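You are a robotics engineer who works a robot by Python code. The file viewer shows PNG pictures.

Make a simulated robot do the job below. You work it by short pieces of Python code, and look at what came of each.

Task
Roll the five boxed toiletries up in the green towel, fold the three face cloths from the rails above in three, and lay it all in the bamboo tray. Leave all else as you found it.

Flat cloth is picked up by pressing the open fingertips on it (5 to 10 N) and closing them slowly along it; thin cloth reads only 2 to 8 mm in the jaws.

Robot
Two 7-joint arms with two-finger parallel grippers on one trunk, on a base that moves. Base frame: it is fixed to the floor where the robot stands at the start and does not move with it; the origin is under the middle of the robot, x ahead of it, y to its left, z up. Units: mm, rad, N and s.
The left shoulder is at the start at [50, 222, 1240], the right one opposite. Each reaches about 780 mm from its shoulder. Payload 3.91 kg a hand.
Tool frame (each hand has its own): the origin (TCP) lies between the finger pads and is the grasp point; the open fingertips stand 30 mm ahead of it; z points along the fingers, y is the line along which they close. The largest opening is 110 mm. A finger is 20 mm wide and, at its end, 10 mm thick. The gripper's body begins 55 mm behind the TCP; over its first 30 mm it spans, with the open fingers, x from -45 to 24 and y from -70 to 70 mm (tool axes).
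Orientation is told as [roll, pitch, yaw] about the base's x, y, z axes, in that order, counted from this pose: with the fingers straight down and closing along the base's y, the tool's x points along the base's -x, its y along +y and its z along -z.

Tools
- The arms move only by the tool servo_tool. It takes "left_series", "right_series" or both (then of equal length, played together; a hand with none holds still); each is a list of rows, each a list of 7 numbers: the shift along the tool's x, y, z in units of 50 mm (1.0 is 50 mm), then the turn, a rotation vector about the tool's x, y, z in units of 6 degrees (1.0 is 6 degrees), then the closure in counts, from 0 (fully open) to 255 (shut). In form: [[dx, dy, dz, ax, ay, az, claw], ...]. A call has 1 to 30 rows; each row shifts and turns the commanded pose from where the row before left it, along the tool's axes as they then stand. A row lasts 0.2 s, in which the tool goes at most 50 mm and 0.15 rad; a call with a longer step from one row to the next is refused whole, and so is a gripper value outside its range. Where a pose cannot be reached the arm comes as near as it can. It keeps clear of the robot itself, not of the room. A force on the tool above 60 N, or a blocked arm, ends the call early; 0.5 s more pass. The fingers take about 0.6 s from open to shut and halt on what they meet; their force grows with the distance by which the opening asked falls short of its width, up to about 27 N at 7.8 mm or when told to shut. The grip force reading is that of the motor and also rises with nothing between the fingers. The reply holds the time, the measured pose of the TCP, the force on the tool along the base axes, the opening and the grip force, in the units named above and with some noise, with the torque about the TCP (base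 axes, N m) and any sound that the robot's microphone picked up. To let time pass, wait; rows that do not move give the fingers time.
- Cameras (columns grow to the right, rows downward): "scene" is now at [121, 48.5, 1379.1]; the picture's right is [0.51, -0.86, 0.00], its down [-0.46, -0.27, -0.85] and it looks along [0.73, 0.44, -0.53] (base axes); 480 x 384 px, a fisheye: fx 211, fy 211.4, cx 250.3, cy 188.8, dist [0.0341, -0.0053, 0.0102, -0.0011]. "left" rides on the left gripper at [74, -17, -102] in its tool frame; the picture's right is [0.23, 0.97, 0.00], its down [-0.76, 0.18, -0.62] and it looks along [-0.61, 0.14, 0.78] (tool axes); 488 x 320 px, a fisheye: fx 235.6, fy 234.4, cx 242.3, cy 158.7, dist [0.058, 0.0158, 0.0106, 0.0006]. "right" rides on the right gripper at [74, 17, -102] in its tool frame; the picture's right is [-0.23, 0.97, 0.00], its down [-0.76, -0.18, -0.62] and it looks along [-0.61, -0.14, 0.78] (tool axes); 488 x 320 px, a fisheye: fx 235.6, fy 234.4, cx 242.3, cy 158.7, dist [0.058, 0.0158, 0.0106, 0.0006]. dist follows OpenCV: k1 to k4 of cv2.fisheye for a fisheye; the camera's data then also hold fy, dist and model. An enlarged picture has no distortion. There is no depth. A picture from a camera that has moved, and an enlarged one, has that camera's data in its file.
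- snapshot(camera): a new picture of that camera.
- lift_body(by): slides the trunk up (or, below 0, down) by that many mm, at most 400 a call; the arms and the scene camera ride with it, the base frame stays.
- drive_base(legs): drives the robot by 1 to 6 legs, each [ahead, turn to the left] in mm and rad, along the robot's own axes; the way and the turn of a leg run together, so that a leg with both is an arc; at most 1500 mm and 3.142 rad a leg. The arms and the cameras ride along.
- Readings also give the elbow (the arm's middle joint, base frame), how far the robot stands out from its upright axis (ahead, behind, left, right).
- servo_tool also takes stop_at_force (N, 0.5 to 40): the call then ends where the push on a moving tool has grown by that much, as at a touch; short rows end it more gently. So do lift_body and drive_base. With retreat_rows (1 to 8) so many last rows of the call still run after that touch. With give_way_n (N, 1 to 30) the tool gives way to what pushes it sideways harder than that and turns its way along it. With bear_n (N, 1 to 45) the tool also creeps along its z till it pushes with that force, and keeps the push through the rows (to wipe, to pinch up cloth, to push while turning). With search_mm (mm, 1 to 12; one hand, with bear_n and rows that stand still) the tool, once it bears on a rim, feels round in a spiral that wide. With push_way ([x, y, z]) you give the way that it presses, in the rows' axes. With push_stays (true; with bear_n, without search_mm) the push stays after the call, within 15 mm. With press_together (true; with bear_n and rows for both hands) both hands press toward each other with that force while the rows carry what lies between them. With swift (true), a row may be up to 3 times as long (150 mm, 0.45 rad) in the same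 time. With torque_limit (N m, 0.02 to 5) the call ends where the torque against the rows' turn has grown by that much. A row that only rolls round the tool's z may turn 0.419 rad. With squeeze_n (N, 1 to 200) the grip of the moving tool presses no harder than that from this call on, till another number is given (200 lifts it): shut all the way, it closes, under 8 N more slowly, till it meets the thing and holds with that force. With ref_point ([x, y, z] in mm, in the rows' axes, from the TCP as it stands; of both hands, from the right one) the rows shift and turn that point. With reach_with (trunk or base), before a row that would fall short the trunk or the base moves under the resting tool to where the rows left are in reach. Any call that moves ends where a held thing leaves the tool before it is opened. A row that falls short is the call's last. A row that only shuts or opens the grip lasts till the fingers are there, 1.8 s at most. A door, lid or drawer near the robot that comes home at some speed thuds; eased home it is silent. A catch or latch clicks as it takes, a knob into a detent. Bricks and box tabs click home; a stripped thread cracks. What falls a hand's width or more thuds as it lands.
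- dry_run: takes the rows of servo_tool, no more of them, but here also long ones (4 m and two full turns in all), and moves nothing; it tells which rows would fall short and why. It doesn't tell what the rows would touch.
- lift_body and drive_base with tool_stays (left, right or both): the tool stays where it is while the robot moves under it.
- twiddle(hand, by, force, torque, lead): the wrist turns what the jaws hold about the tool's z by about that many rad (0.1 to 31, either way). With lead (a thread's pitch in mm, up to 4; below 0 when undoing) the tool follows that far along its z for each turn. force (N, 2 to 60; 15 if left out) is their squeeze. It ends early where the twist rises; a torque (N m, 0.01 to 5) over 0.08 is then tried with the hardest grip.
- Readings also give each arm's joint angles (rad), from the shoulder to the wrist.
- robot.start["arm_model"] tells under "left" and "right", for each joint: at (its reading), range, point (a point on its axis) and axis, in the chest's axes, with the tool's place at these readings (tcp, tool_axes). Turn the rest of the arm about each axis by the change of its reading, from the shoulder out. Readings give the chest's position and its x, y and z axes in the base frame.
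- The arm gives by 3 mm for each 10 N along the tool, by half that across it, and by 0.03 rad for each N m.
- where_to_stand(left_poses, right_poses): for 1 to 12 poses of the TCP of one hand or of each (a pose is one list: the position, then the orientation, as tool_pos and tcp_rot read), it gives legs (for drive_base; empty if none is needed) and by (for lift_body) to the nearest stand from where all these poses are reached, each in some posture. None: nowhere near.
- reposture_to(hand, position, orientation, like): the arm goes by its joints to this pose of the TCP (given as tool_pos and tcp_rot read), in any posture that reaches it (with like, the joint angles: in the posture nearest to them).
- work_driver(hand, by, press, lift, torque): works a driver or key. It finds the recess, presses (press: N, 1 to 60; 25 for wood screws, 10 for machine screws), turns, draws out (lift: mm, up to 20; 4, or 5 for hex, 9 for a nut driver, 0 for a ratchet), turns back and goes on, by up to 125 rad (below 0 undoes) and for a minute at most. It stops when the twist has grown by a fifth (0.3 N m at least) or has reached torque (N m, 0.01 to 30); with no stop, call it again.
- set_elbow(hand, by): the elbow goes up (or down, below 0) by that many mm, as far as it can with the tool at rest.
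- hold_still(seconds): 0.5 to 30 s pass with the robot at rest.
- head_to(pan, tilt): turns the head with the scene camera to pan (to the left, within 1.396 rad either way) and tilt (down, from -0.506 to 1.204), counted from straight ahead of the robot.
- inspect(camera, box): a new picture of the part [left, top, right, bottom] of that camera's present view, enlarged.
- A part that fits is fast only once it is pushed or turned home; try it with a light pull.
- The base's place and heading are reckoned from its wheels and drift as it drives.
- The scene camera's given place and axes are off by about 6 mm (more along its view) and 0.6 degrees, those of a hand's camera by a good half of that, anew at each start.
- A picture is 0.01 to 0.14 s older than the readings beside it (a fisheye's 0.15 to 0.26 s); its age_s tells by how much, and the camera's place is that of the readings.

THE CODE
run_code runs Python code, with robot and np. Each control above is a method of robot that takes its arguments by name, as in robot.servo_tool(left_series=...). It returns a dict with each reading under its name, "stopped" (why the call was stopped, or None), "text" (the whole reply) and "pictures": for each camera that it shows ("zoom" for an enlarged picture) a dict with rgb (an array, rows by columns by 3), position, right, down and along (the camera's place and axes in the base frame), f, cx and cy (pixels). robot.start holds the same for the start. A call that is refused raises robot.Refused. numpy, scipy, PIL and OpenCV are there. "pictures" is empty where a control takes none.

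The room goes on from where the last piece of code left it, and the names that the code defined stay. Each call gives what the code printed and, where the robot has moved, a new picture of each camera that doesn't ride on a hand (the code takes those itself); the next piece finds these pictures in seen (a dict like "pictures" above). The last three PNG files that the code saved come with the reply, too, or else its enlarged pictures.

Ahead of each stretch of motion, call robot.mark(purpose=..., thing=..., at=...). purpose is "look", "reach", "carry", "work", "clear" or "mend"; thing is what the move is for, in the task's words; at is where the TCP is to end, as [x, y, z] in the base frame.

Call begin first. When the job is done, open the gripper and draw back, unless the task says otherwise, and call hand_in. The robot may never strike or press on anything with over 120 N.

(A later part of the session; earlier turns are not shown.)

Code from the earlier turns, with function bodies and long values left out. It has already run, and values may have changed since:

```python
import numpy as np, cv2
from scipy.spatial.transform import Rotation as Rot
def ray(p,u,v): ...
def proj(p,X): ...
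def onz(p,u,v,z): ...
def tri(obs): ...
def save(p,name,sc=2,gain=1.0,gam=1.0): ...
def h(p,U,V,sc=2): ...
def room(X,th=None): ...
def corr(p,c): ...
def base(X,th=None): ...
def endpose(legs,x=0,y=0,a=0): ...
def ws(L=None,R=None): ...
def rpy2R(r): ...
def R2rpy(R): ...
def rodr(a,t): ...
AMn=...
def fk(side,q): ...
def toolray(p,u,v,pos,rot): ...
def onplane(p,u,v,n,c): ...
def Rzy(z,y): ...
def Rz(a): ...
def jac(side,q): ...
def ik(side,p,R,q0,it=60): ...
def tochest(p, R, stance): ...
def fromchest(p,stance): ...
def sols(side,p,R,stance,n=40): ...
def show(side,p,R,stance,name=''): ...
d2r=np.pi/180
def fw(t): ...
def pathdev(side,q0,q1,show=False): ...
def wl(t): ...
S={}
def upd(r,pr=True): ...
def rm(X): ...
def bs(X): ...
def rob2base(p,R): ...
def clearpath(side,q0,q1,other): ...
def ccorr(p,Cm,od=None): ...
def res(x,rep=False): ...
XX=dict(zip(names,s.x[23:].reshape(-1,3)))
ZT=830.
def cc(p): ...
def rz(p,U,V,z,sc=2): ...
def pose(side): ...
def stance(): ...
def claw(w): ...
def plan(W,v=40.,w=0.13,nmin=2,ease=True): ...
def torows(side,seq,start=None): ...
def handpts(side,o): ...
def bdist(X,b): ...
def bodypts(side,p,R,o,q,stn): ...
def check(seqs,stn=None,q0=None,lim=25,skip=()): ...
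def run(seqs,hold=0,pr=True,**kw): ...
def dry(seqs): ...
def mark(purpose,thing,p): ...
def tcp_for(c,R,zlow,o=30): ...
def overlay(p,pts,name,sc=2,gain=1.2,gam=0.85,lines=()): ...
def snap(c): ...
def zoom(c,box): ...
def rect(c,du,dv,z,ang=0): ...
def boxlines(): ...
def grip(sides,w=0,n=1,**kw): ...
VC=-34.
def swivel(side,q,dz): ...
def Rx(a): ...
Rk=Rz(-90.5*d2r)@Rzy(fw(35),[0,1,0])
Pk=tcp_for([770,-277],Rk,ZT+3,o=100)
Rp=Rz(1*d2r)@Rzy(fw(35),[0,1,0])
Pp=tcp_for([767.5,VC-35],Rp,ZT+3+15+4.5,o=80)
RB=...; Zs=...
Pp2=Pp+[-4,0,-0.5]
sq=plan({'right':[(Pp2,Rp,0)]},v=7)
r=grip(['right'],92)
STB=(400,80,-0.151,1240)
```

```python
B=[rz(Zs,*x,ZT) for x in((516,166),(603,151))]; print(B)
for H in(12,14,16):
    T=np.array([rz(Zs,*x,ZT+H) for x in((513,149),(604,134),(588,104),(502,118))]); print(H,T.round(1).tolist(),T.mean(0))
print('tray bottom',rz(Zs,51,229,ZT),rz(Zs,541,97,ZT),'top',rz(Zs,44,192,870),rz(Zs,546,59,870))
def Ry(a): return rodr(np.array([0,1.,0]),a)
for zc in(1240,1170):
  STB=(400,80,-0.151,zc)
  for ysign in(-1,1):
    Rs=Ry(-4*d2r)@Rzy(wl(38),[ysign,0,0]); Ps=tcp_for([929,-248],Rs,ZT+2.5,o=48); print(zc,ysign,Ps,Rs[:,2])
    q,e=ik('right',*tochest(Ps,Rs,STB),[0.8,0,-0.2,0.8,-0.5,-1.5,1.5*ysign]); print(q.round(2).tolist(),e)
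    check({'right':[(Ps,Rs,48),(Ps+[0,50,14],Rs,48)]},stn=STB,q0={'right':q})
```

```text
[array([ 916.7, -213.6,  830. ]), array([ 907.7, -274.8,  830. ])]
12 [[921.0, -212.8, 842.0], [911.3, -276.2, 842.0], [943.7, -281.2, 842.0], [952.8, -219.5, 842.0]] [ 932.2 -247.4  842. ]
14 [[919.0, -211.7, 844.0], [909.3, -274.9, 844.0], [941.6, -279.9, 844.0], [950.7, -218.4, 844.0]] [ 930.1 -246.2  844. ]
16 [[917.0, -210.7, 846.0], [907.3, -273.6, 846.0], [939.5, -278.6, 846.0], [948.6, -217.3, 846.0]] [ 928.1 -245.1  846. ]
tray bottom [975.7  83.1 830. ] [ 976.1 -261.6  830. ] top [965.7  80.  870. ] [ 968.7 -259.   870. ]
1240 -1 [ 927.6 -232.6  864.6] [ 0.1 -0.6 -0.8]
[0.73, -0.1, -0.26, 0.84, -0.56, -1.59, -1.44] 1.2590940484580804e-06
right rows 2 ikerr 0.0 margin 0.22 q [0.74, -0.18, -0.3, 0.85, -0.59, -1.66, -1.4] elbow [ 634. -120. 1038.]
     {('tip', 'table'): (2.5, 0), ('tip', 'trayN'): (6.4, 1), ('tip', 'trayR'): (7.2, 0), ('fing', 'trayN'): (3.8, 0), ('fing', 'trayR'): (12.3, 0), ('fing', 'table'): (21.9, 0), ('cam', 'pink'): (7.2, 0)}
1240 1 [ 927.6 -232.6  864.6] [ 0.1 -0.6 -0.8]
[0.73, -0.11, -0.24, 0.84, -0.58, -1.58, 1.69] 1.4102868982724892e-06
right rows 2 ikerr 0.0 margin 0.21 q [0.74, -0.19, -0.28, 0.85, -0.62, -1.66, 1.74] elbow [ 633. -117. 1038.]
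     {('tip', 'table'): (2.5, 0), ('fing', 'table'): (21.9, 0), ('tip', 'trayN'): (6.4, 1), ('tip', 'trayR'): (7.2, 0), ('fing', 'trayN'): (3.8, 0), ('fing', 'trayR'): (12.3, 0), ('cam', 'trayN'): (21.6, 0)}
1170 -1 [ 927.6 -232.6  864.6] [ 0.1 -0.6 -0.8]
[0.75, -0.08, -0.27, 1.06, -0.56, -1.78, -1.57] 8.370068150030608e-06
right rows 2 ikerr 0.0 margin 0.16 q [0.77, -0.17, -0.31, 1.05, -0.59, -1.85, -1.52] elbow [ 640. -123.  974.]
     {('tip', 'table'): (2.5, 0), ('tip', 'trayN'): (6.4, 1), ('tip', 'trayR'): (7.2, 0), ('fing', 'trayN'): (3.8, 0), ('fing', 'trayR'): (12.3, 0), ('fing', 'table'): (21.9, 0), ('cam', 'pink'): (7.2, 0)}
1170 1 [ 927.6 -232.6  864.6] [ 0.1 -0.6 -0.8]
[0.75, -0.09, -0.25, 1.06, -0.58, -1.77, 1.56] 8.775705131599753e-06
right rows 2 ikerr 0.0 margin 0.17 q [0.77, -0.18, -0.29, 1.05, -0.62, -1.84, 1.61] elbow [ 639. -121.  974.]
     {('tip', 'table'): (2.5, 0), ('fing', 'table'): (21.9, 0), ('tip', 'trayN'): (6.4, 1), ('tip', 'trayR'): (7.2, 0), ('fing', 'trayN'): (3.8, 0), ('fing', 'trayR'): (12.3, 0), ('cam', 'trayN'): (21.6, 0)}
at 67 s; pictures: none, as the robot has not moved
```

```python
Rs=Ry(-4*d2r)@Rzy(wl(40),[-1,0,0]); Ps=tcp_for([928.5,-246],Rs,ZT+3,o=46)
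sq=plan({'right':[(Pp2+[-8,0,30],Rp,92),([780,-105,920],Rz(45*d2r)@Rzy([0.2,-0.3,-0.93],[-0.2,1,0]),70),([800,-150,898],Rs,48)]},v=[18,40,40])
q=check(sq)
Zs0=Zs
mark('reach','soap box',Ps); r=run(sq,pr=False); print(r['stopped'],pose('right')[0])
Zs=zoom('scene',[180,160,330,310]); _=overlay(Zs,[],'Zs.png',gain=1.5,lines=[rect((766.5,VC-35),32,80,ZT+18+14,1)])
r=upd(robot.drive_base(legs=[[112,0]],stop_at_force=15)); print(stance(),S['stands out'])
```

```text
right rows 19 ikerr 0.0 margin 0.18 q [1.01, 0.11, -1.22, 0.97, 0.36, -1.82, -0.96] elbow [ 551. -184. 1086.]
     {('fore', 'cream'): (-3.3, 10), ('elbow', 'wall'): (19.8, 9), ('elbow', 'cream'): (-12.4, 14), ('elbow', 'rail'): (21.7, 15)}
None [ 800.7 -150.9  898.8]
t=77.8 stopped=None base=[264.4, 297.9, 0.49] chest z=1239.7
left: p=[821.8 262.1 995.1] z=[0.54, -0.47, -0.7] y=[0.84, 0.28, 0.46] F=[-0.8  0.4 -1.3] open=109.9 gf=0.1 elbow=[ 545.  575. 1177.]
     q=[0.13, 1.38, -0.51, 2.3, 0.88, -0.68, -0.28]
right: p=[ 908.  -166.   898.2] z=[0.05, -0.64, -0.76] y=[-1.0, -0.0, -0.07] F=[-0.   1.3 -2.4] open=48.3 gf=0.0 elbow=[ 657. -197. 1086.]
     q=[1.01, 0.1, -1.21, 0.95, 0.35, -1.82, -0.97]
(np.float64(391.2398421267003), np.float64(80.23606379100741), -0.15300000000000002, np.float64(1239.7)) [600.0, 290.0, 580.0, 310.0]
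at 78 s; pictures: scene, Zs.png
```

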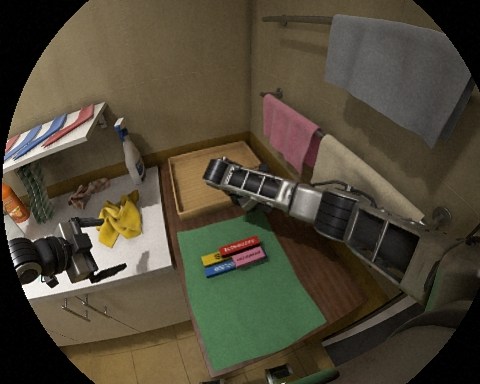

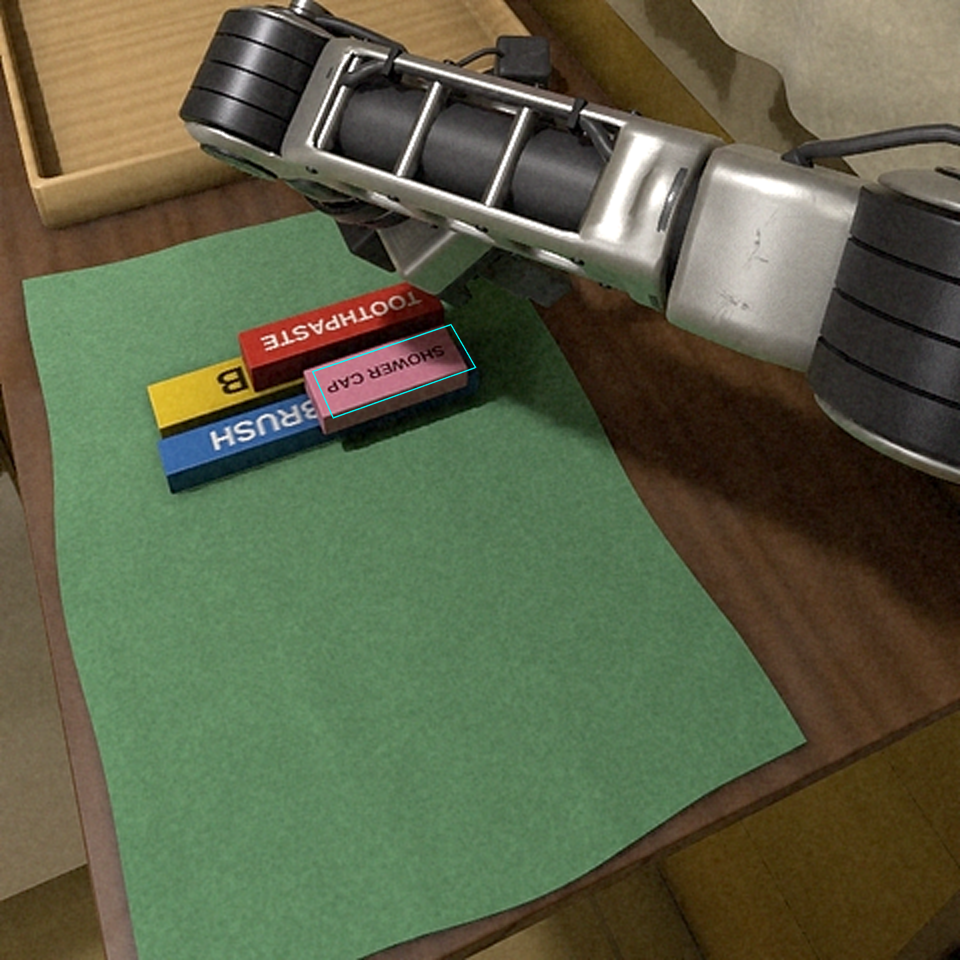

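```python
for dz in(-30,-40,-50):
    q=swivel('right',S['right_joint angles'],dz); print(dz,fromchest(fk('right',q)[2][3],stance()).round(),q.round(2).tolist())
r=upd(robot.set_elbow(hand='right',by=-38))
RB=snap('right'); _=overlay(RB,[],'RB.png',lines=[rect((928.5,-245.5),32,63,ZT+15.5,-8.7)])
Zs=zoom('scene',[160,190,360,380]); _=overlay(Zs,[rm(XX[k]) for k in('towel NL','towel NR','towel FL','table NL','tray NL top')],'Zs.png',gain=1.5)
Zr=zoom('scene',[250,60,470,280]); _=overlay(Zr,[rm(XX[k]) for k in('rail','plate','pink FN','pink FF','grey FN','grey FF','cream FN')],'Zr.png',gain=1.5)
```

```text
-30 [ 641. -173. 1056.] [0.87, 0.02, -0.88, 0.95, -0.02, -1.85, -1.14]
-40 [ 634. -158. 1046.] [0.81, -0.03, -0.73, 0.95, -0.19, -1.84, -1.22]
-50 [ 625. -135. 1036.] [0.75, -0.12, -0.53, 0.95, -0.42, -1.81, -1.33]
t=79.6 stopped=None base=[266.1, 296.6, 0.492] chest z=1240.3
left: p=[820.8 262.1 995.6] z=[0.54, -0.46, -0.7] y=[0.84, 0.28, 0.46] F=[-1.7  0.5 -1.5] open=109.9 gf=0.0 elbow=[ 544.  576. 1178.]
     q=[0.13, 1.38, -0.51, 2.3, 0.87, -0.68, -0.28]
right: p=[ 907.  -165.7  898.6] z=[0.05, -0.64, -0.77] y=[-1.0, -0.0, -0.07] F=[ 0.5  0.  -2.2] open=48.3 gf=0.0 elbow=[ 637. -169. 1054.]
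     q=[0.85, 0.0, -0.83, 0.95, -0.07, -1.84, -1.17]
at 80 s; pictures: scene, RB.png, Zs.png, Zr.png
```

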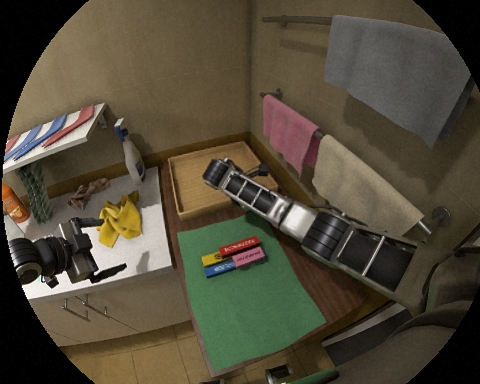

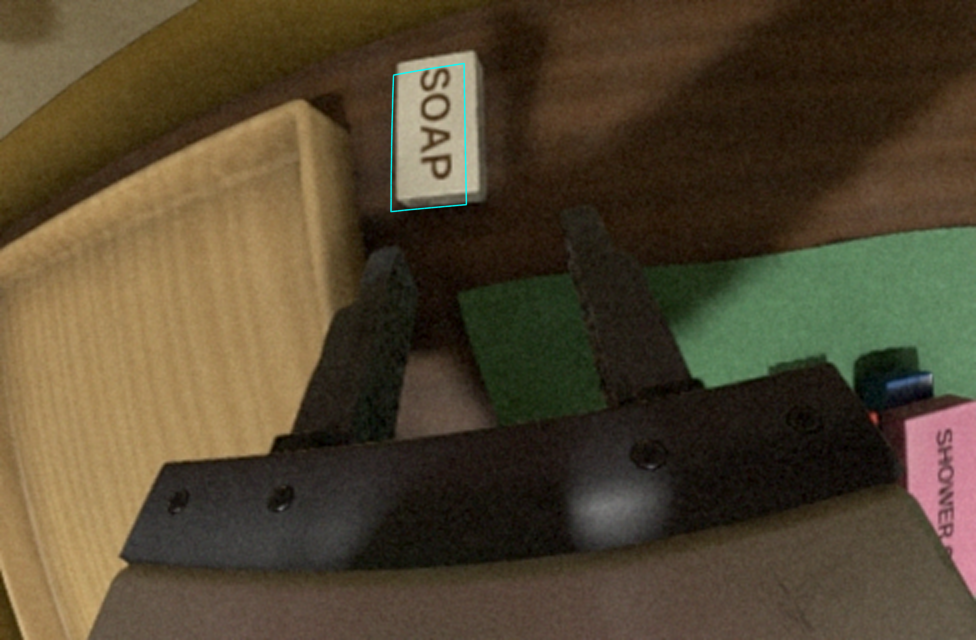

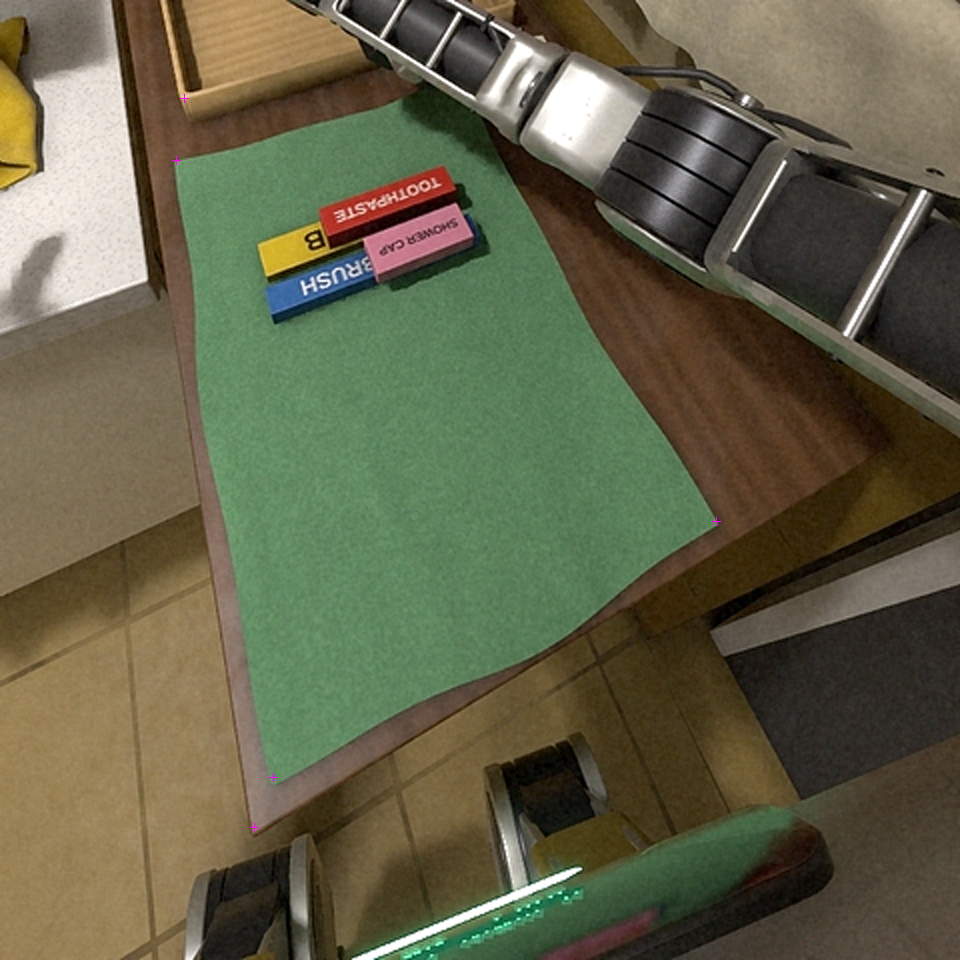

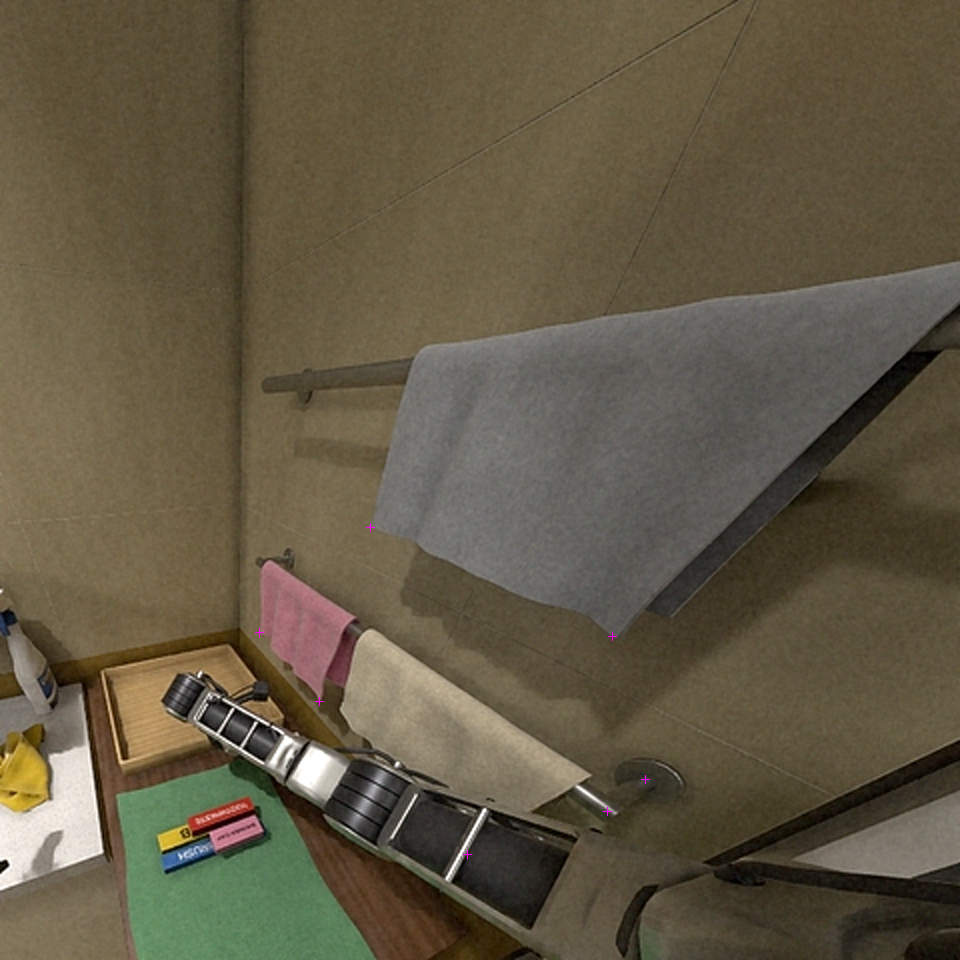

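```python
Ps=tcp_for([927.5,-247],Rs,ZT+3,o=46)
sq=plan({'right':[(Ps+[0,26,16],Rs,47),(Ps,Rs,47)]},v=[30,14]); q=check(sq)
Rs2=Rz(1*d2r)@Ry(-4*d2r)@Rzy(wl(40),[-1,0,0])
Pp=tcp_for([767,VC+47],Rs2,ZT+3+16+5,o=32); print(Pp)
```

```text
right rows 6 ikerr 0.0 margin 0.2 q [0.89, 0.05, -0.81, 0.73, -0.05, -1.62, -1.21] elbow [ 642. -185. 1062.]
     {('tip', 'trayN'): (8.4, 5), ('fing', 'trayN'): (5.7, 2), ('elbow', 'cream'): (1.4, 5), ('upper', 'cream'): (9.7, 5), ('tip', 'table'): (3.0, 5), ('tip', 'trayR'): (9.3, 5), ('cam', 'pink'): (9.1, 4), ('upper', 'rail'): (17.9, 5), ('fing', 'trayR'): (14.8, 5), ('fing', 'table'): (21.8, 5)}
[765.4  29.  885.2]
at 80 s; pictures: none, as the robot has not moved
```

```python
r=run(sq,pr=False); print(pose('right')[0],S['right_wrist_force'],r['stopped'])
r=grip(['right'],0); print(S['right_opening'],S['right_gripper_force'],S['right_wrist_force'])
sq=plan({'right':[(Ps+[-8,30,14],Rs,0),([860,-110,915],Rs,0),(Pp+[6,-6,30],Rs2,0),(Pp+[0,0,10],Rs2,0)]},v=[25,40,40,12]); q=check(sq)
RB=snap('right'); _=overlay(RB,[],'RB.png')
```

```text
[ 926.1 -231.2  865.1] [-2.4, 0.7, -0.7] None
33.5 12.3 [-2.3, 0.1, 0.0]
right rows 12 ikerr 0.347 margin 0.02 q [0.82, -0.38, -0.98, 0.64, 0.04, -1.96, -0.8] elbow [ 627.  -53. 1064.]
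     {('tip', 'table'): (9.2, 0), ('cam', 'pink'): (11.0, 0), ('elbow', 'cream'): (3.0, 0), ('upper', 'cream'): (10.7, 0), ('upper', 'rail'): (19.0, 0)}
at 83 s; pictures: scene, RB.png
```

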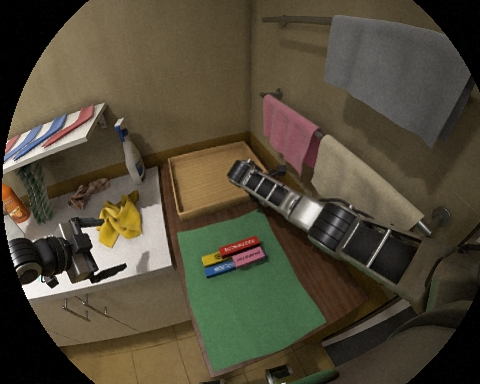

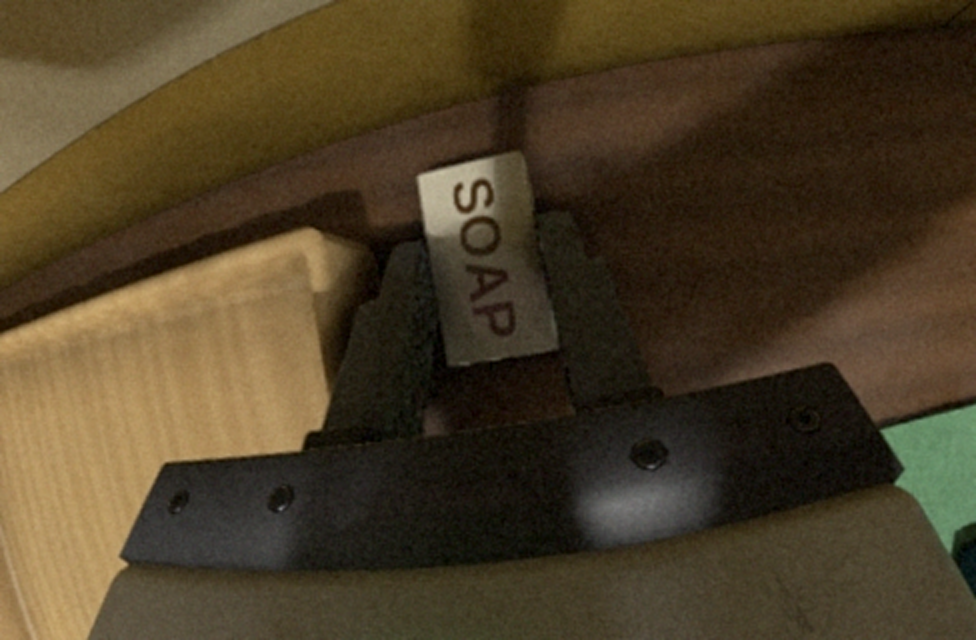

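```python
for tl,roll in((40,-4),(32,-4),(25,-4),(25,-8),(18,-4)):
    Rs2=Rz(1*d2r)@Ry(roll*d2r)@Rzy(wl(tl),[-1,0,0]); Pp=tcp_for([767,VC+47],Rs2,ZT+3+16+5,o=32)
    sq=plan({'right':[(Ps+[-8,30,14],Rs,0),([840,-130,915],Ry(-4*d2r)@Rzy(wl((tl+40)/2),[-1,0,0]),0),(Pp+[0,-6,30],Rs2,0),(Pp+[0,0,10],Rs2,0)]},v=[25,40,40,12]); print(tl,roll); q=check(sq,lim=10); dry(sq)
show('right',Pp,Rz(1*d2r)@Ry(-4*d2r)@Rzy(wl(40),[-1,0,0]),stance())
```

```text
40 -4
right rows 13 ikerr 0.4918 margin 0.05 q [0.68, 0.07, -1.14, 1.46, -0.07, -1.96, -1.05] elbow [ 597. -180. 1013.]
     {('tip', 'table'): (8.8, 0), ('elbow', 'cream'): (-0.2, 3)}
dry: every row is in reach
32 -4
right rows 13 ikerr 0.4974 margin 0.06 q [0.63, 0.08, -1.02, 1.52, -0.08, -1.95, -1.14] elbow [ 587. -182. 1006.]
     {('tip', 'table'): (8.8, 0), ('elbow', 'cream'): (-2.9, 3), ('upper', 'cream'): (9.6, 3)}
dry: every row is in reach
25 -4
right rows 13 ikerr 0.6164 margin 0.07 q [0.69, 0.09, -1.02, 1.51, -0.04, -1.94, -1.14] elbow [ 600. -186. 1017.]
     {('tip', 'table'): (8.8, 0), ('elbow', 'cream'): (-5.2, 3), ('upper', 'cream'): (8.4, 3)}
dry: every row is in reach
25 -8
right rows 13 ikerr 0.545 margin 0.07 q [0.69, 0.09, -1.02, 1.54, -0.04, -1.94, -1.14] elbow [ 600. -186. 1017.]
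     {('tip', 'table'): (8.8, 0), ('elbow', 'cream'): (-5.1, 3), ('upper', 'cream'): (8.5, 3)}
dry: every row is in reach
18 -4
right rows 13 ikerr 0.5428 margin 0.07 q [0.6, 0.1, -0.93, 1.59, -0.02, -1.93, -1.17] elbow [ 581. -186. 1002.]
     {('tip', 'table'): (8.8, 0), ('elbow', 'cream'): (-7.3, 3), ('upper', 'cream'): (7.3, 3)}
dry: every row is in reach
==  right 7
    [1.2, -0.17, -1.88, 1.26, 1.08, -1.92, -0.19] [ 682. -120. 1131.]
    [1.32, -0.22, -2.03, 1.26, 1.27, -1.8, -0.14] [ 691. -108. 1161.]
    [1.53, -0.36, -2.32, 1.26, 1.62, -1.54, -0.1] [ 694.  -72. 1217.]
at 83 s; pictures: scene
```

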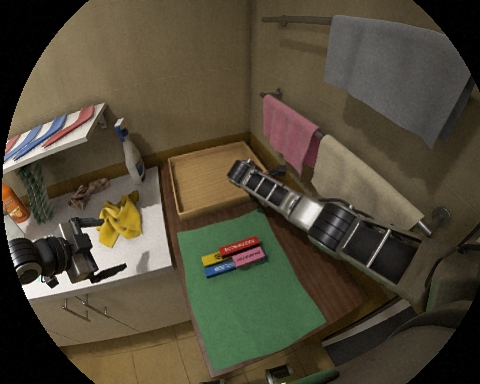

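```python
def ik(side,p,R,q0,it=80):
    q=np.array(q0,float); lo,hi=AMn[side]['rng'].T; mgn=0.10
    for i in range(it):
        pp,RR,P,J=jac(side,q); e=np.r_[(p-pp)/300,Rot.from_matrix(R@RR.T).as_rotvec()]
        n=np.linalg.norm(e)
        g=np.maximum(lo+mgn-q,0)-np.maximum(q-hi+mgn,0); g[3]=0
        Jp=J.T@np.linalg.inv(J@J.T+1e-4*np.eye(6)); nv=np.linalg.svd(J)[2][-1]
        act=np.abs(g)>1e-3
        dn=np.zeros(7)
        if act.any():
            a=nv[act]; dn=nv*np.clip(a@g[act]/(a@a+1e-3),-.05,.05)
        if n<1e-4 and np.linalg.norm(dn)<2e-3: break
        if n>0.15: e*=0.15/n
        q=np.clip(q+Jp@e+dn,lo+.01,hi-.01)
    return q,n
Rs2=Rz(1*d2r)@Ry(-4*d2r)@Rzy(wl(40),[-1,0,0]); Pp=tcp_for([767,VC+47],Rs2,ZT+3+16+5,o=32)
for W_ in ([(Ps+[-6,34,14],Rs,0),([895,-90,905],Rs,0),([840,5,915],Rs,0),(Pp+[4,0,26],Rs2,0),(Pp+[0,0,10],Rs2,0)],
           [(Ps+[-6,34,14],Rs,0),([870,-90,905],Rs,0),(Pp+[6,-6,28],Rs2,0),(Pp+[0,0,10],Rs2,0)]):
    sq=plan({'right':W_},v=[25]+[40]*(len(W_)-2)+[12]); q=check(sq,lim=15); dry(sq)
```

```text
right rows 12 ikerr 0.2168 margin 0.01 q [0.32, -0.39, -0.7, 1.25, -0.81, -2.0, -1.19] elbow [524. -38. 989.]
     {('tip', 'table'): (9.2, 0), ('cam', 'pink'): (11.0, 0), ('elbow', 'cream'): (3.0, 0), ('upper', 'cream'): (10.7, 0)}
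dry: every row is in reach
right rows 12 ikerr 0.1722 margin 0.01 q [0.32, -0.39, -0.7, 1.25, -0.81, -2.0, -1.19] elbow [524. -38. 989.]
     {('tip', 'table'): (9.1, 0), ('cam', 'pink'): (11.0, 0), ('elbow', 'cream'): (3.6, 0), ('upper', 'cream'): (11.1, 0)}
dry: every row is in reach
at 83 s; pictures: scene
```

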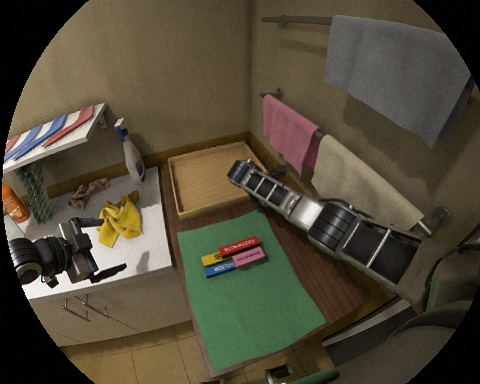

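```python
def circle(side,p,R,stn,q0):
    pc,Rc=tochest(p,R,stn); save_=AMn[side]['rng'].copy(); AMn[side]['rng']=np.array([[-9,9.]]*7); AMn[side]['rng'][3]=[0.1,3]
    q,e=ik(side,pc,Rc,q0); out=[]
    for sg in(1,-1):
        qq=q.copy(); prev=None
        for i in range(40):
            n=np.linalg.svd(jac(side,qq)[3])[2][-1]
            if prev is None: n*=sg*np.sign(n[2])
            elif n@prev<0: n=-n
            prev=n; qq,e=ik(side,pc,Rc,qq+0.08*n); out.append((qq[2],qq.copy(),fromchest(fk(side,qq)[2][3],stn),e))
    AMn[side]['rng']=save_; return sorted(out,key=lambda x:x[0])
q0=np.array(S['right_joint angles'])
for p_ in ([900,-130,905],[900,-90,905],[880,-60,910],[860,-20,912],[830,10,912],[800,25,912],Pp):
    o=[x for x in circle('right',np.array(p_,float),Rs,stance(),q0) if -2.5<x[0]<0]
    a=min(o,key=lambda x:x[2][1]); print(p_,'min elbow v',a[2].round(),'J6 min',round(min(x[1][5] for x in o),2),'J4',round(a[1][3],2),'J2',round(a[1][1],2))
```

```text
[900, -130, 905] min elbow v [ 680. -189. 1131.] J6 min -1.91 J4 0.96 J2 0.07
[900, -90, 905] min elbow v [ 684. -153. 1131.] J6 min -1.9 J4 0.85 J2 -0.05
[880, -60, 910] min elbow v [ 682. -145. 1127.] J6 min -1.98 J4 0.93 J2 -0.08
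[860, -20, 912] min elbow v [ 682. -121. 1129.] J6 min -2.04 J4 0.94 J2 -0.16
[830, 10, 912] min elbow v [ 676. -111. 1119.] J6 min -2.12 J4 1.01 J2 -0.19
[800, 25, 912] min elbow v [ 674. -111. 1114.] J6 min -2.2 J4 1.12 J2 -0.19
[765.4  29.  885.2] min elbow v [ 662. -115. 1090.] J6 min -2.21 J4 1.21 J2 -0.17
at 83 s; pictures: none, as the robot has not moved
```

```python
mark('carry','soap box',Pp)
sq=plan({'right':[(Ps+[-6,34,14],Rs,0),([895,-90,905],Rs,0),([840,5,912],Rs,0),(Pp+[4,0,24],Rs2,0),(Pp+[0,0,10],Rs2,0)]},v=[25,40,40,40,12]); r=run(sq)
RB=snap('right'); _=overlay(RB,[],'RB.png',lines=[rect((765,VC+4),21,170,ZT+19,1),rect((767,VC+47),33,63,ZT+19+15+11,1)])
Zs=zoom('scene',[175,205,295,325]); _=overlay(Zs,[],'Zs.png',gain=1.5,lines=[rect((767,VC+47),33,63,ZT+19+15+11,1)])
```

```text
t=84.5 stopped=stopped in row 1 (right hand): the arm was blocked (forearm on something outside); the commanded pose is now the measured one base=[266.0, 296.6, 0.492] chest z=1240.4
left: p=[820.7 261.9 995.8] z=[0.54, -0.46, -0.7] y=[0.84, 0.28, 0.46] F=[-1.   1.  -1.2] open=109.9 gf=0.1 elbow=[ 544.  576. 1178.]
     q=[0.13, 1.38, -0.51, 2.3, 0.87, -0.68, -0.28]
right: p=[ 924.8 -229.1  864.5] z=[0.05, -0.64, -0.77] y=[-1.0, -0.01, -0.06] F=[1.1 1.3 0.9] open=33.2 gf=15.9 elbow=[ 661. -209. 1100.]
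     q=[1.07, 0.14, -1.37, 0.73, 0.5, -1.58, -1.01]
  | right joints allow a turn about the tool's z of: [4.363, -2.094] | the right forearm leant on something, up to 34 N | stops so far: 1 | stopped in row 1 (right hand): the arm was blocked (forearm on something outside); the commanded pose is now the measured one
   err {'right': [159.5, -258.1, -30.7]}
at 85 s; pictures: scene, RB.png, Zs.png
```

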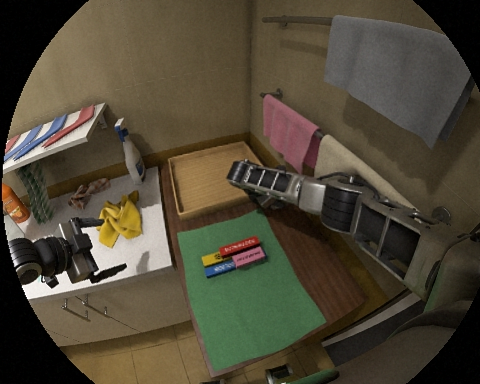

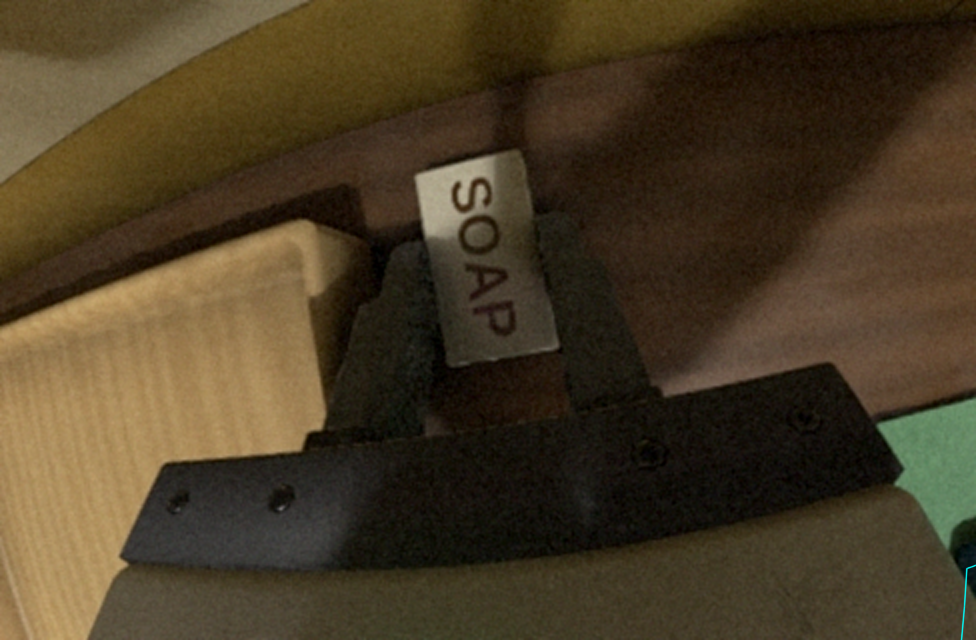

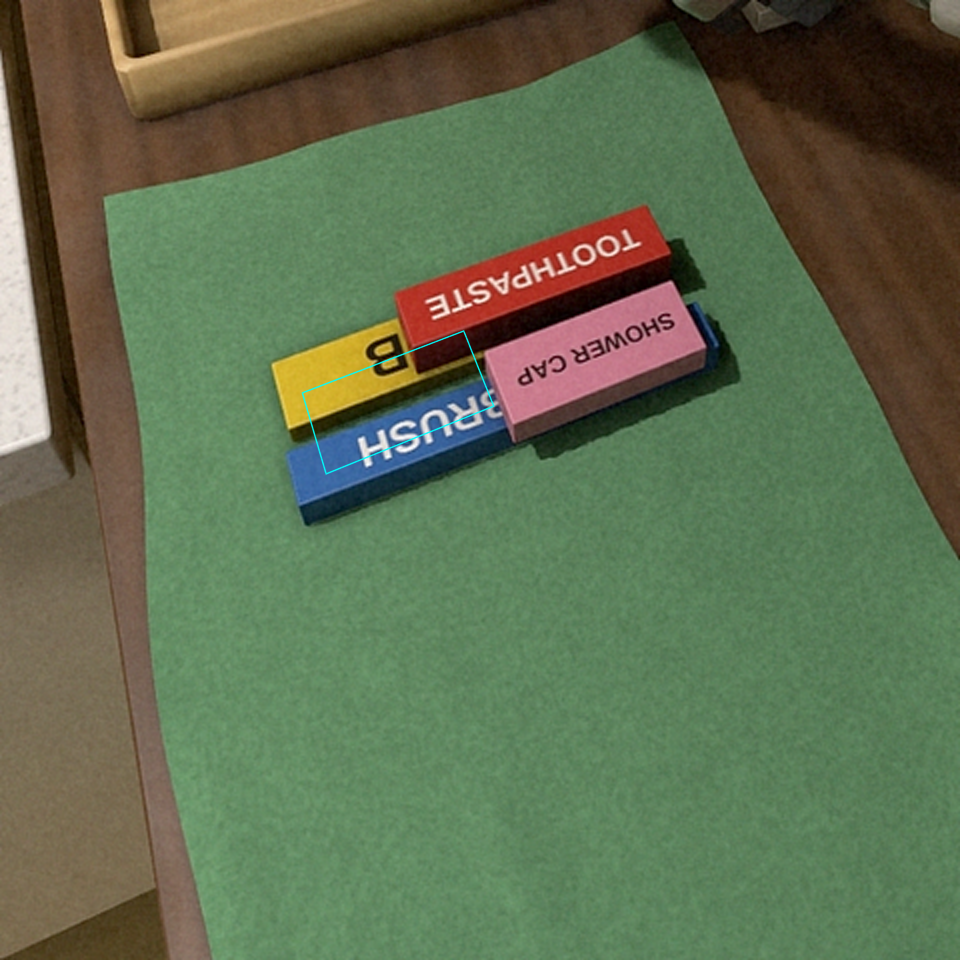

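```python
def bodypts(side,p,R,o,q,stn):
    L=[(n,p+R@np.array(x,float),r_) for n,x,r_ in handpts(side,o)]
    P=fromchest(fk(side,q)[2],stn)
    L+=[('fore',P[3]+(P[5]-P[3])*t,r_) for t,r_ in((.2,52),(.5,42),(.75,40))]+[('elbow',P[3],57)]+[('upper',P[1]+(P[3]-P[1])*t,58) for t in(.3,.65)]
    return L
def trace(sq,side,q0=None):
    q=np.array(S[side+'_joint angles']) if q0 is None else q0
    for p,R,o in sq[side]:
        q,e=ik(side,*tochest(p,R,stance()),q); print(p.round(),q.round(2).tolist(),fromchest(fk(side,q)[2][3],stance()).round(),round(e,3))
Rm=Ry(-14*d2r)@Rzy(wl(40),[-1,0,0])
sq=plan({'right':[(Ps+[-2,30,14],Rs,0),([905,-130,900],Ry(-8*d2r)@Rzy(wl(40),[-1,0,0]),0),([885,-50,910],Rm,0)]},v=[18,35,35]); check(sq,lim=15); trace(sq,'right'); dry(sq)
Zr=zoom('scene',[280,100,470,290]); _=overlay(Zr,[rm(XX[k]) for k in('rail','plate','pink FN','pink FF','cream FN')],'Zr.png',gain=1.5)
```

```text
right rows 8 ikerr 0.0001 margin 0.11 q [1.04, -0.07, -1.4, 1.02, 0.41, -1.9, -0.62] elbow [ 665. -146. 1093.]
     {('tip', 'table'): (7.9, 0), ('cam', 'pink'): (10.6, 0), ('fore', 'cream'): (-4.1, 0), ('elbow', 'cream'): (-30.6, 0), ('elbow', 'rail'): (-6.8, 0), ('upper', 'cream'): (-9.7, 0), ('upper', 'rail'): (-2.7, 0)}
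[ 925. -224.  868.] [1.07, 0.14, -1.37, 0.75, 0.5, -1.59, -1.0] [ 662. -210. 1101.] 0.0
[ 924. -210.  875.] [1.07, 0.13, -1.37, 0.77, 0.5, -1.63, -0.98] [ 664. -205. 1102.] 0.0
[ 922. -188.  884.] [1.08, 0.11, -1.37, 0.83, 0.49, -1.68, -0.93] [ 665. -200. 1103.] 0.0
[ 912. -154.  894.] [1.07, 0.09, -1.37, 0.93, 0.48, -1.76, -0.85] [ 665. -195. 1101.] 0.0
[ 902. -120.  902.] [1.06, 0.06, -1.38, 0.99, 0.46, -1.82, -0.77] [ 665. -183. 1098.] 0.0
[894. -87. 907.] [1.05, 0.0, -1.38, 1.02, 0.44, -1.87, -0.7] [ 666. -168. 1095.] 0.0
[888. -62. 909.] [1.04, -0.04, -1.39, 1.03, 0.42, -1.89, -0.65] [ 665. -153. 1094.] 0.0
[885. -50. 910.] [1.04, -0.07, -1.4, 1.02, 0.41, -1.9, -0.62] [ 665. -146. 1093.] 0.0
dry: every row is in reach
at 86 s; pictures: scene, Zr.png
```

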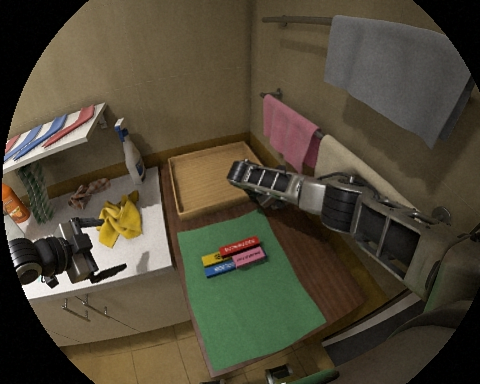

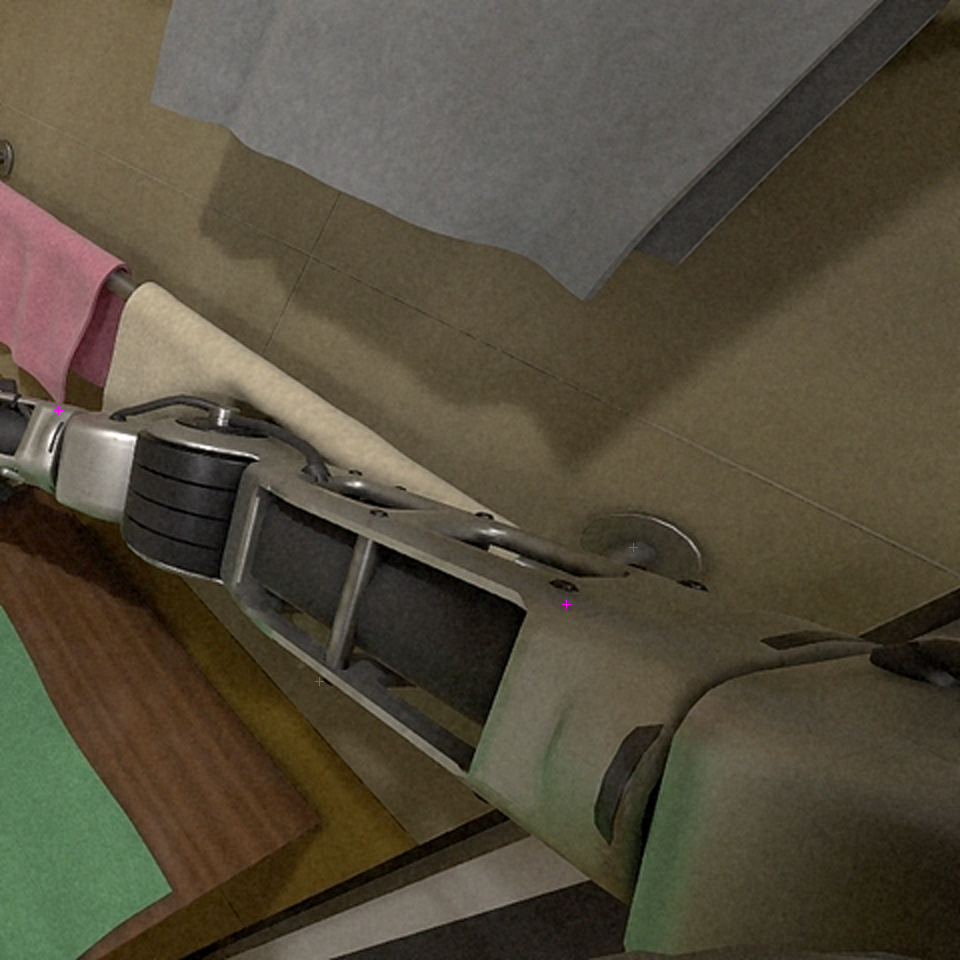

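```python
mark('mend','soap box',[895,-70,905])
r=upd(robot.set_elbow(hand='right',by=-22),False); print(r['stopped'],rm(S['right_elbow']),S['right_joint angles'],pose('right')[0])
Rm=Ry(-16*d2r)@Rzy(wl(36),[-1,0,0])
sq=plan({'right':[(Ps+[-2,32,14],Rs,0),([915,-135,898],Ry(-10*d2r)@Rzy(wl(39),[-1,0,0]),0),([910,-70,905],Rm,0)]},v=[18,35,35]); check(sq,lim=15); trace(sq,'right'); dry(sq)
```

```text
None [ 651.7 -200.9 1082. ] [0.979, 0.11, -1.121, 0.73, 0.253, -1.607, -1.094] [ 924.8 -229.1  864.5]
right rows 8 ikerr 0.0001 margin 0.19 q [0.93, -0.06, -1.15, 1.0, 0.16, -1.81, -0.78] elbow [ 651. -149. 1071.]
     {('tip', 'table'): (7.2, 0), ('cam', 'pink'): (10.7, 0), ('fore', 'cream'): (2.7, 0), ('elbow', 'cream'): (-21.9, 0), ('elbow', 'rail'): (13.1, 0), ('upper', 'cream'): (-4.0, 0), ('upper', 'rail'): (3.0, 0)}
[ 925. -225.  867.] [0.98, 0.12, -1.12, 0.75, 0.25, -1.62, -1.09] [ 652. -201. 1082.] 0.0
[ 925. -213.  873.] [0.98, 0.1, -1.12, 0.77, 0.25, -1.65, -1.07] [ 654. -197. 1083.] 0.0
[ 924. -195.  880.] [0.98, 0.08, -1.12, 0.8, 0.25, -1.69, -1.05] [ 655. -191. 1083.] 0.0
[ 920. -166.  890.] [0.97, 0.07, -1.12, 0.89, 0.23, -1.75, -0.98] [ 653. -187. 1079.] 0.0
[ 915. -134.  898.] [0.95, 0.04, -1.13, 0.96, 0.21, -1.8, -0.91] [ 652. -177. 1076.] 0.0
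[ 912. -104.  902.] [0.94, -0.0, -1.14, 0.99, 0.19, -1.81, -0.85] [ 652. -165. 1073.] 0.0
[911. -81. 905.] [0.94, -0.04, -1.14, 1.0, 0.17, -1.81, -0.8] [ 651. -154. 1072.] 0.0
[910. -70. 905.] [0.93, -0.06, -1.15, 1.0, 0.16, -1.81, -0.78] [ 651. -149. 1071.] 0.0
dry: every row is in reach
at 87 s; pictures: scene
```

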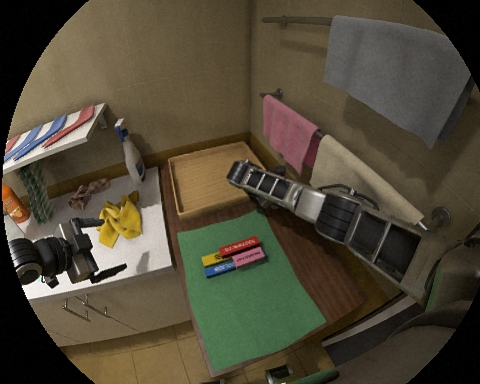

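```python
r=run(sq)
if not r['stopped']:
    for dz in(60,90,110):
        q=swivel('right',S['right_joint angles'],dz); print(dz,fromchest(fk('right',q)[2][3],stance()).round(),q.round(2).tolist())
        sq2=plan({'right':[([845,0,912],Ry(-8*d2r)@Rzy(wl(39),[-1,0,0]),0),(Pp+[4,0,24],Rs2,0),(Pp+[0,0,10],Rs2,0)]},v=[40,40,12]); check(sq2,q0={'right':q},lim=15)
```

```text
t=90.0 stopped=None base=[266.1, 296.6, 0.492] chest z=1241.2
left: p=[820.8 262.1 995.4] z=[0.54, -0.46, -0.7] y=[0.84, 0.28, 0.46] F=[-0.6  1.2 -1.2] open=109.9 gf=0.1 elbow=[ 543.  575. 1178.]
     q=[0.13, 1.38, -0.51, 2.3, 0.87, -0.68, -0.28]
right: p=[910.2 -69.8 905.3] z=[0.22, -0.59, -0.78] y=[-0.96, 0.0, -0.27] F=[-0.1  0.6 -3.3] open=33.2 gf=15.5 elbow=[ 650. -146. 1071.]
     q=[0.93, -0.07, -1.13, 0.99, 0.15, -1.81, -0.79]
  | right joints allow a turn about the tool's z of: [4.014, -2.443] | stops so far: 1
   err {'right': [0.2, 0.2, 0.3]}
60 [ 683. -163. 1131.] [1.2, -0.02, -1.64, 0.99, 0.72, -1.69, -0.54]
right rows 8 ikerr 0.0 margin 0.1 q [1.26, -0.21, -1.92, 1.24, 1.17, -1.89, -0.17] elbow [ 686. -109. 1146.]
     {}
90 [ 693. -159. 1161.] [1.32, -0.04, -1.87, 0.99, 0.95, -1.6, -0.45]
right rows 8 ikerr 0.0 margin 0.1 q [1.26, -0.21, -1.92, 1.24, 1.17, -1.89, -0.17] elbow [ 686. -109. 1146.]
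     {}
110 [ 698. -152. 1181.] [1.4, -0.07, -2.03, 0.99, 1.11, -1.52, -0.41]
right rows 8 ikerr 0.0001 margin 0.16 q [1.31, -0.23, -2.0, 1.24, 1.26, -1.83, -0.14] elbow [ 690. -104. 1160.]
     {}
at 90 s; pictures: scene
```

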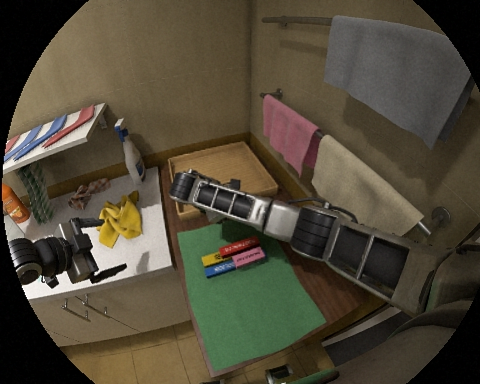

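```python
Zs=zoom('scene',[175,205,295,325])
for n,H,c in(('brush',19,[(288,453),(303,505)]),('comb',15,[(271,363),(290,431)]),('paste',33,[(394,289),(412,346),(668,256),(646,207)]),('cap',33,[(485,351),(512,428),(705,347),(672,281)])):
    print(n,[rz(Zs,*x,ZT+H).round(1).tolist() for x in c])
Rs3=Rz(91*d2r)@Ry(-2*d2r)@Rzy(wl(40),[-1,0,0]); Pp=tcp_for([783,35],Rs3,ZT+19+5,o=33); print(Pp,Rs3[:,2],Rs3[:,1])
sq=plan({'right':[([850,-15,918],Rz(45*d2r)@Ry(-8*d2r)@Rzy(wl(38),[-1,0,0]),0),(Pp+[0,0,28],Rs3,0),(Pp+[0,0,10],Rs3,0)]},v=[40,40,12]); check(sq,lim=25); trace(sq,'right'); dry(sq)
```

```text
brush [[776.1, 55.4, 849.0], [754.7, 54.9, 849.0]]
comb [[817.0, 53.3, 845.0], [786.4, 52.8, 845.0]]
paste [[819.1, 0.1, 863.0], [792.4, 0.7, 863.0], [790.9, -108.2, 863.0], [816.1, -109.5, 863.0]]
cap [[779.5, -24.9, 863.0], [746.3, -24.0, 863.0], [748.4, -104.6, 863.0], [779.7, -104.9, 863.0]]
[766.9  34.1 884.3] [ 0.6  0.  -0.8] [ 0. -1. -0.]
right rows 16 ikerr 0.0 margin 0.18 q [0.89, 0.34, -1.66, 1.97, 0.16, -1.48, -1.59] elbow [ 614. -260. 1060.]
     {('elbow', 'cream'): (-74.5, 12), ('upper', 'cream'): (-34.2, 13), ('upper', 'rail'): (-32.8, 13), ('fore', 'cream'): (-19.0, 13), ('elbow', 'wall'): (-4.4, 13), ('elbow', 'rail'): (16.5, 13)}
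[907. -66. 907.] [0.92, -0.05, -1.15, 1.05, 0.16, -1.82, -0.82] [ 649. -152. 1068.] 0.0
[900. -58. 909.] [0.9, -0.01, -1.18, 1.15, 0.16, -1.83, -0.88] [ 645. -161. 1063.] 0.0
[891. -49. 912.] [0.89, 0.02, -1.22, 1.25, 0.17, -1.83, -0.95] [ 642. -171. 1060.] 0.0
[881. -40. 915.] [0.88, 0.06, -1.25, 1.35, 0.18, -1.83, -1.02] [ 638. -181. 1057.] 0.0
[872. -32. 916.] [0.88, 0.09, -1.29, 1.44, 0.19, -1.82, -1.09] [ 635. -190. 1055.] 0.0
[861. -24. 918.] [0.88, 0.12, -1.32, 1.52, 0.2, -1.8, -1.15] [ 633. -199. 1054.] 0.0
[851. -15. 918.] [0.88, 0.15, -1.35, 1.6, 0.21, -1.78, -1.22] [ 630. -208. 1054.] 0.0
[838.  -7. 918.] [0.87, 0.19, -1.4, 1.68, 0.21, -1.76, -1.28] [ 627. -216. 1054.] 0.0
[822.   3. 918.] [0.87, 0.21, -1.44, 1.76, 0.2, -1.73, -1.33] [ 624. -224. 1053.] 0.0
[805.  13. 917.] [0.87, 0.24, -1.49, 1.84, 0.19, -1.71, -1.38] [ 622. -231. 1053.] 0.0
[789.  22. 916.] [0.88, 0.26, -1.54, 1.9, 0.19, -1.68, -1.43] [ 620. -238. 1054.] 0.0
[776.  29. 915.] [0.89, 0.29, -1.58, 1.96, 0.18, -1.63, -1.49] [ 619. -245. 1057.] 0.0
[768.  33. 913.] [0.9, 0.32, -1.62, 2.0, 0.19, -1.57, -1.56] [ 619. -254. 1062.] 0.0
[767.  34. 909.] [0.91, 0.34, -1.64, 2.0, 0.19, -1.51, -1.6] [ 618. -260. 1064.] 0.0
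[767.  34. 899.] [0.9, 0.34, -1.65, 1.98, 0.17, -1.49, -1.59] [ 615. -260. 1061.] 0.0
[767.  34. 894.] [0.89, 0.34, -1.66, 1.97, 0.16, -1.48, -1.59] [ 614. -260. 1060.] 0.0
dry: every row is in reach
at 90 s; pictures: scene, 264_zoom.png
```

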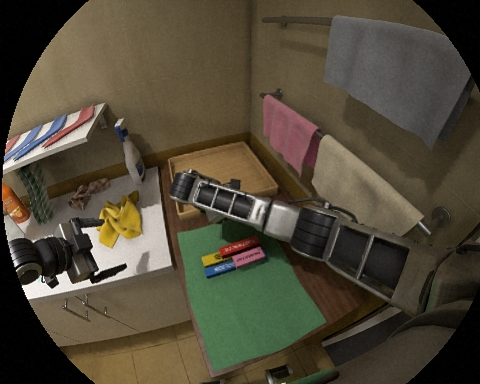

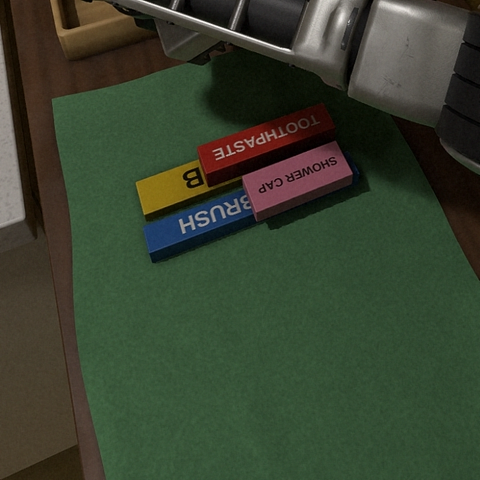

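```python
for dz in(-15,-25,-32,-38):
    q=swivel('right',S['right_joint angles'],dz); print(dz,fromchest(fk('right',q)[2][3],stance()).round(),q.round(2).tolist()); check(sq,q0={'right':q},lim=25)
```

```text
-15 [ 640. -132. 1056.] [0.85, -0.11, -0.97, 0.99, -0.04, -1.81, -0.89]
right rows 16 ikerr 0.0 margin 0.17 q [0.74, 0.34, -1.5, 1.97, 0.08, -1.5, -1.74] elbow [ 586. -256. 1029.]
     {('elbow', 'cream'): (-70.1, 13), ('upper', 'cream'): (-17.2, 13), ('upper', 'rail'): (-16.8, 13), ('fore', 'cream'): (-15.2, 13), ('elbow', 'wall'): (0.3, 13)}
-25 [ 630. -119. 1046.] [0.79, -0.16, -0.84, 0.99, -0.19, -1.8, -0.97]
right rows 16 ikerr 0.0 margin 0.18 q [0.61, 0.32, -1.37, 1.97, 0.01, -1.5, -1.87] elbow [ 561. -247. 1007.]
     {('elbow', 'cream'): (-46.4, 13), ('upper', 'cream'): (-0.1, 13), ('upper', 'rail'): (2.4, 13), ('fore', 'cream'): (-8.1, 13), ('elbow', 'wall'): (8.8, 15)}
-32 [ 622. -105. 1039.] [0.75, -0.21, -0.72, 0.99, -0.33, -1.79, -1.03]
right rows 16 ikerr 0.0 margin 0.2 q [0.49, 0.29, -1.25, 1.97, -0.06, -1.5, -1.99] elbow [ 536. -235.  987.]
     {('elbow', 'cream'): (-19.5, 13), ('fore', 'cream'): (4.8, 13), ('upper', 'cream'): (18.0, 13), ('elbow', 'wall'): (20.9, 15), ('upper', 'rail'): (23.0, 13)}
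-38 [ 610.  -83. 1033.] [0.69, -0.28, -0.55, 0.99, -0.53, -1.74, -1.13]
right rows 16 ikerr 0.0 margin 0.13 q [0.31, 0.22, -1.08, 1.97, -0.17, -1.48, -2.18] elbow [ 497. -209.  964.]
     {}
at 90 s; pictures: none, as the robot has not moved
```

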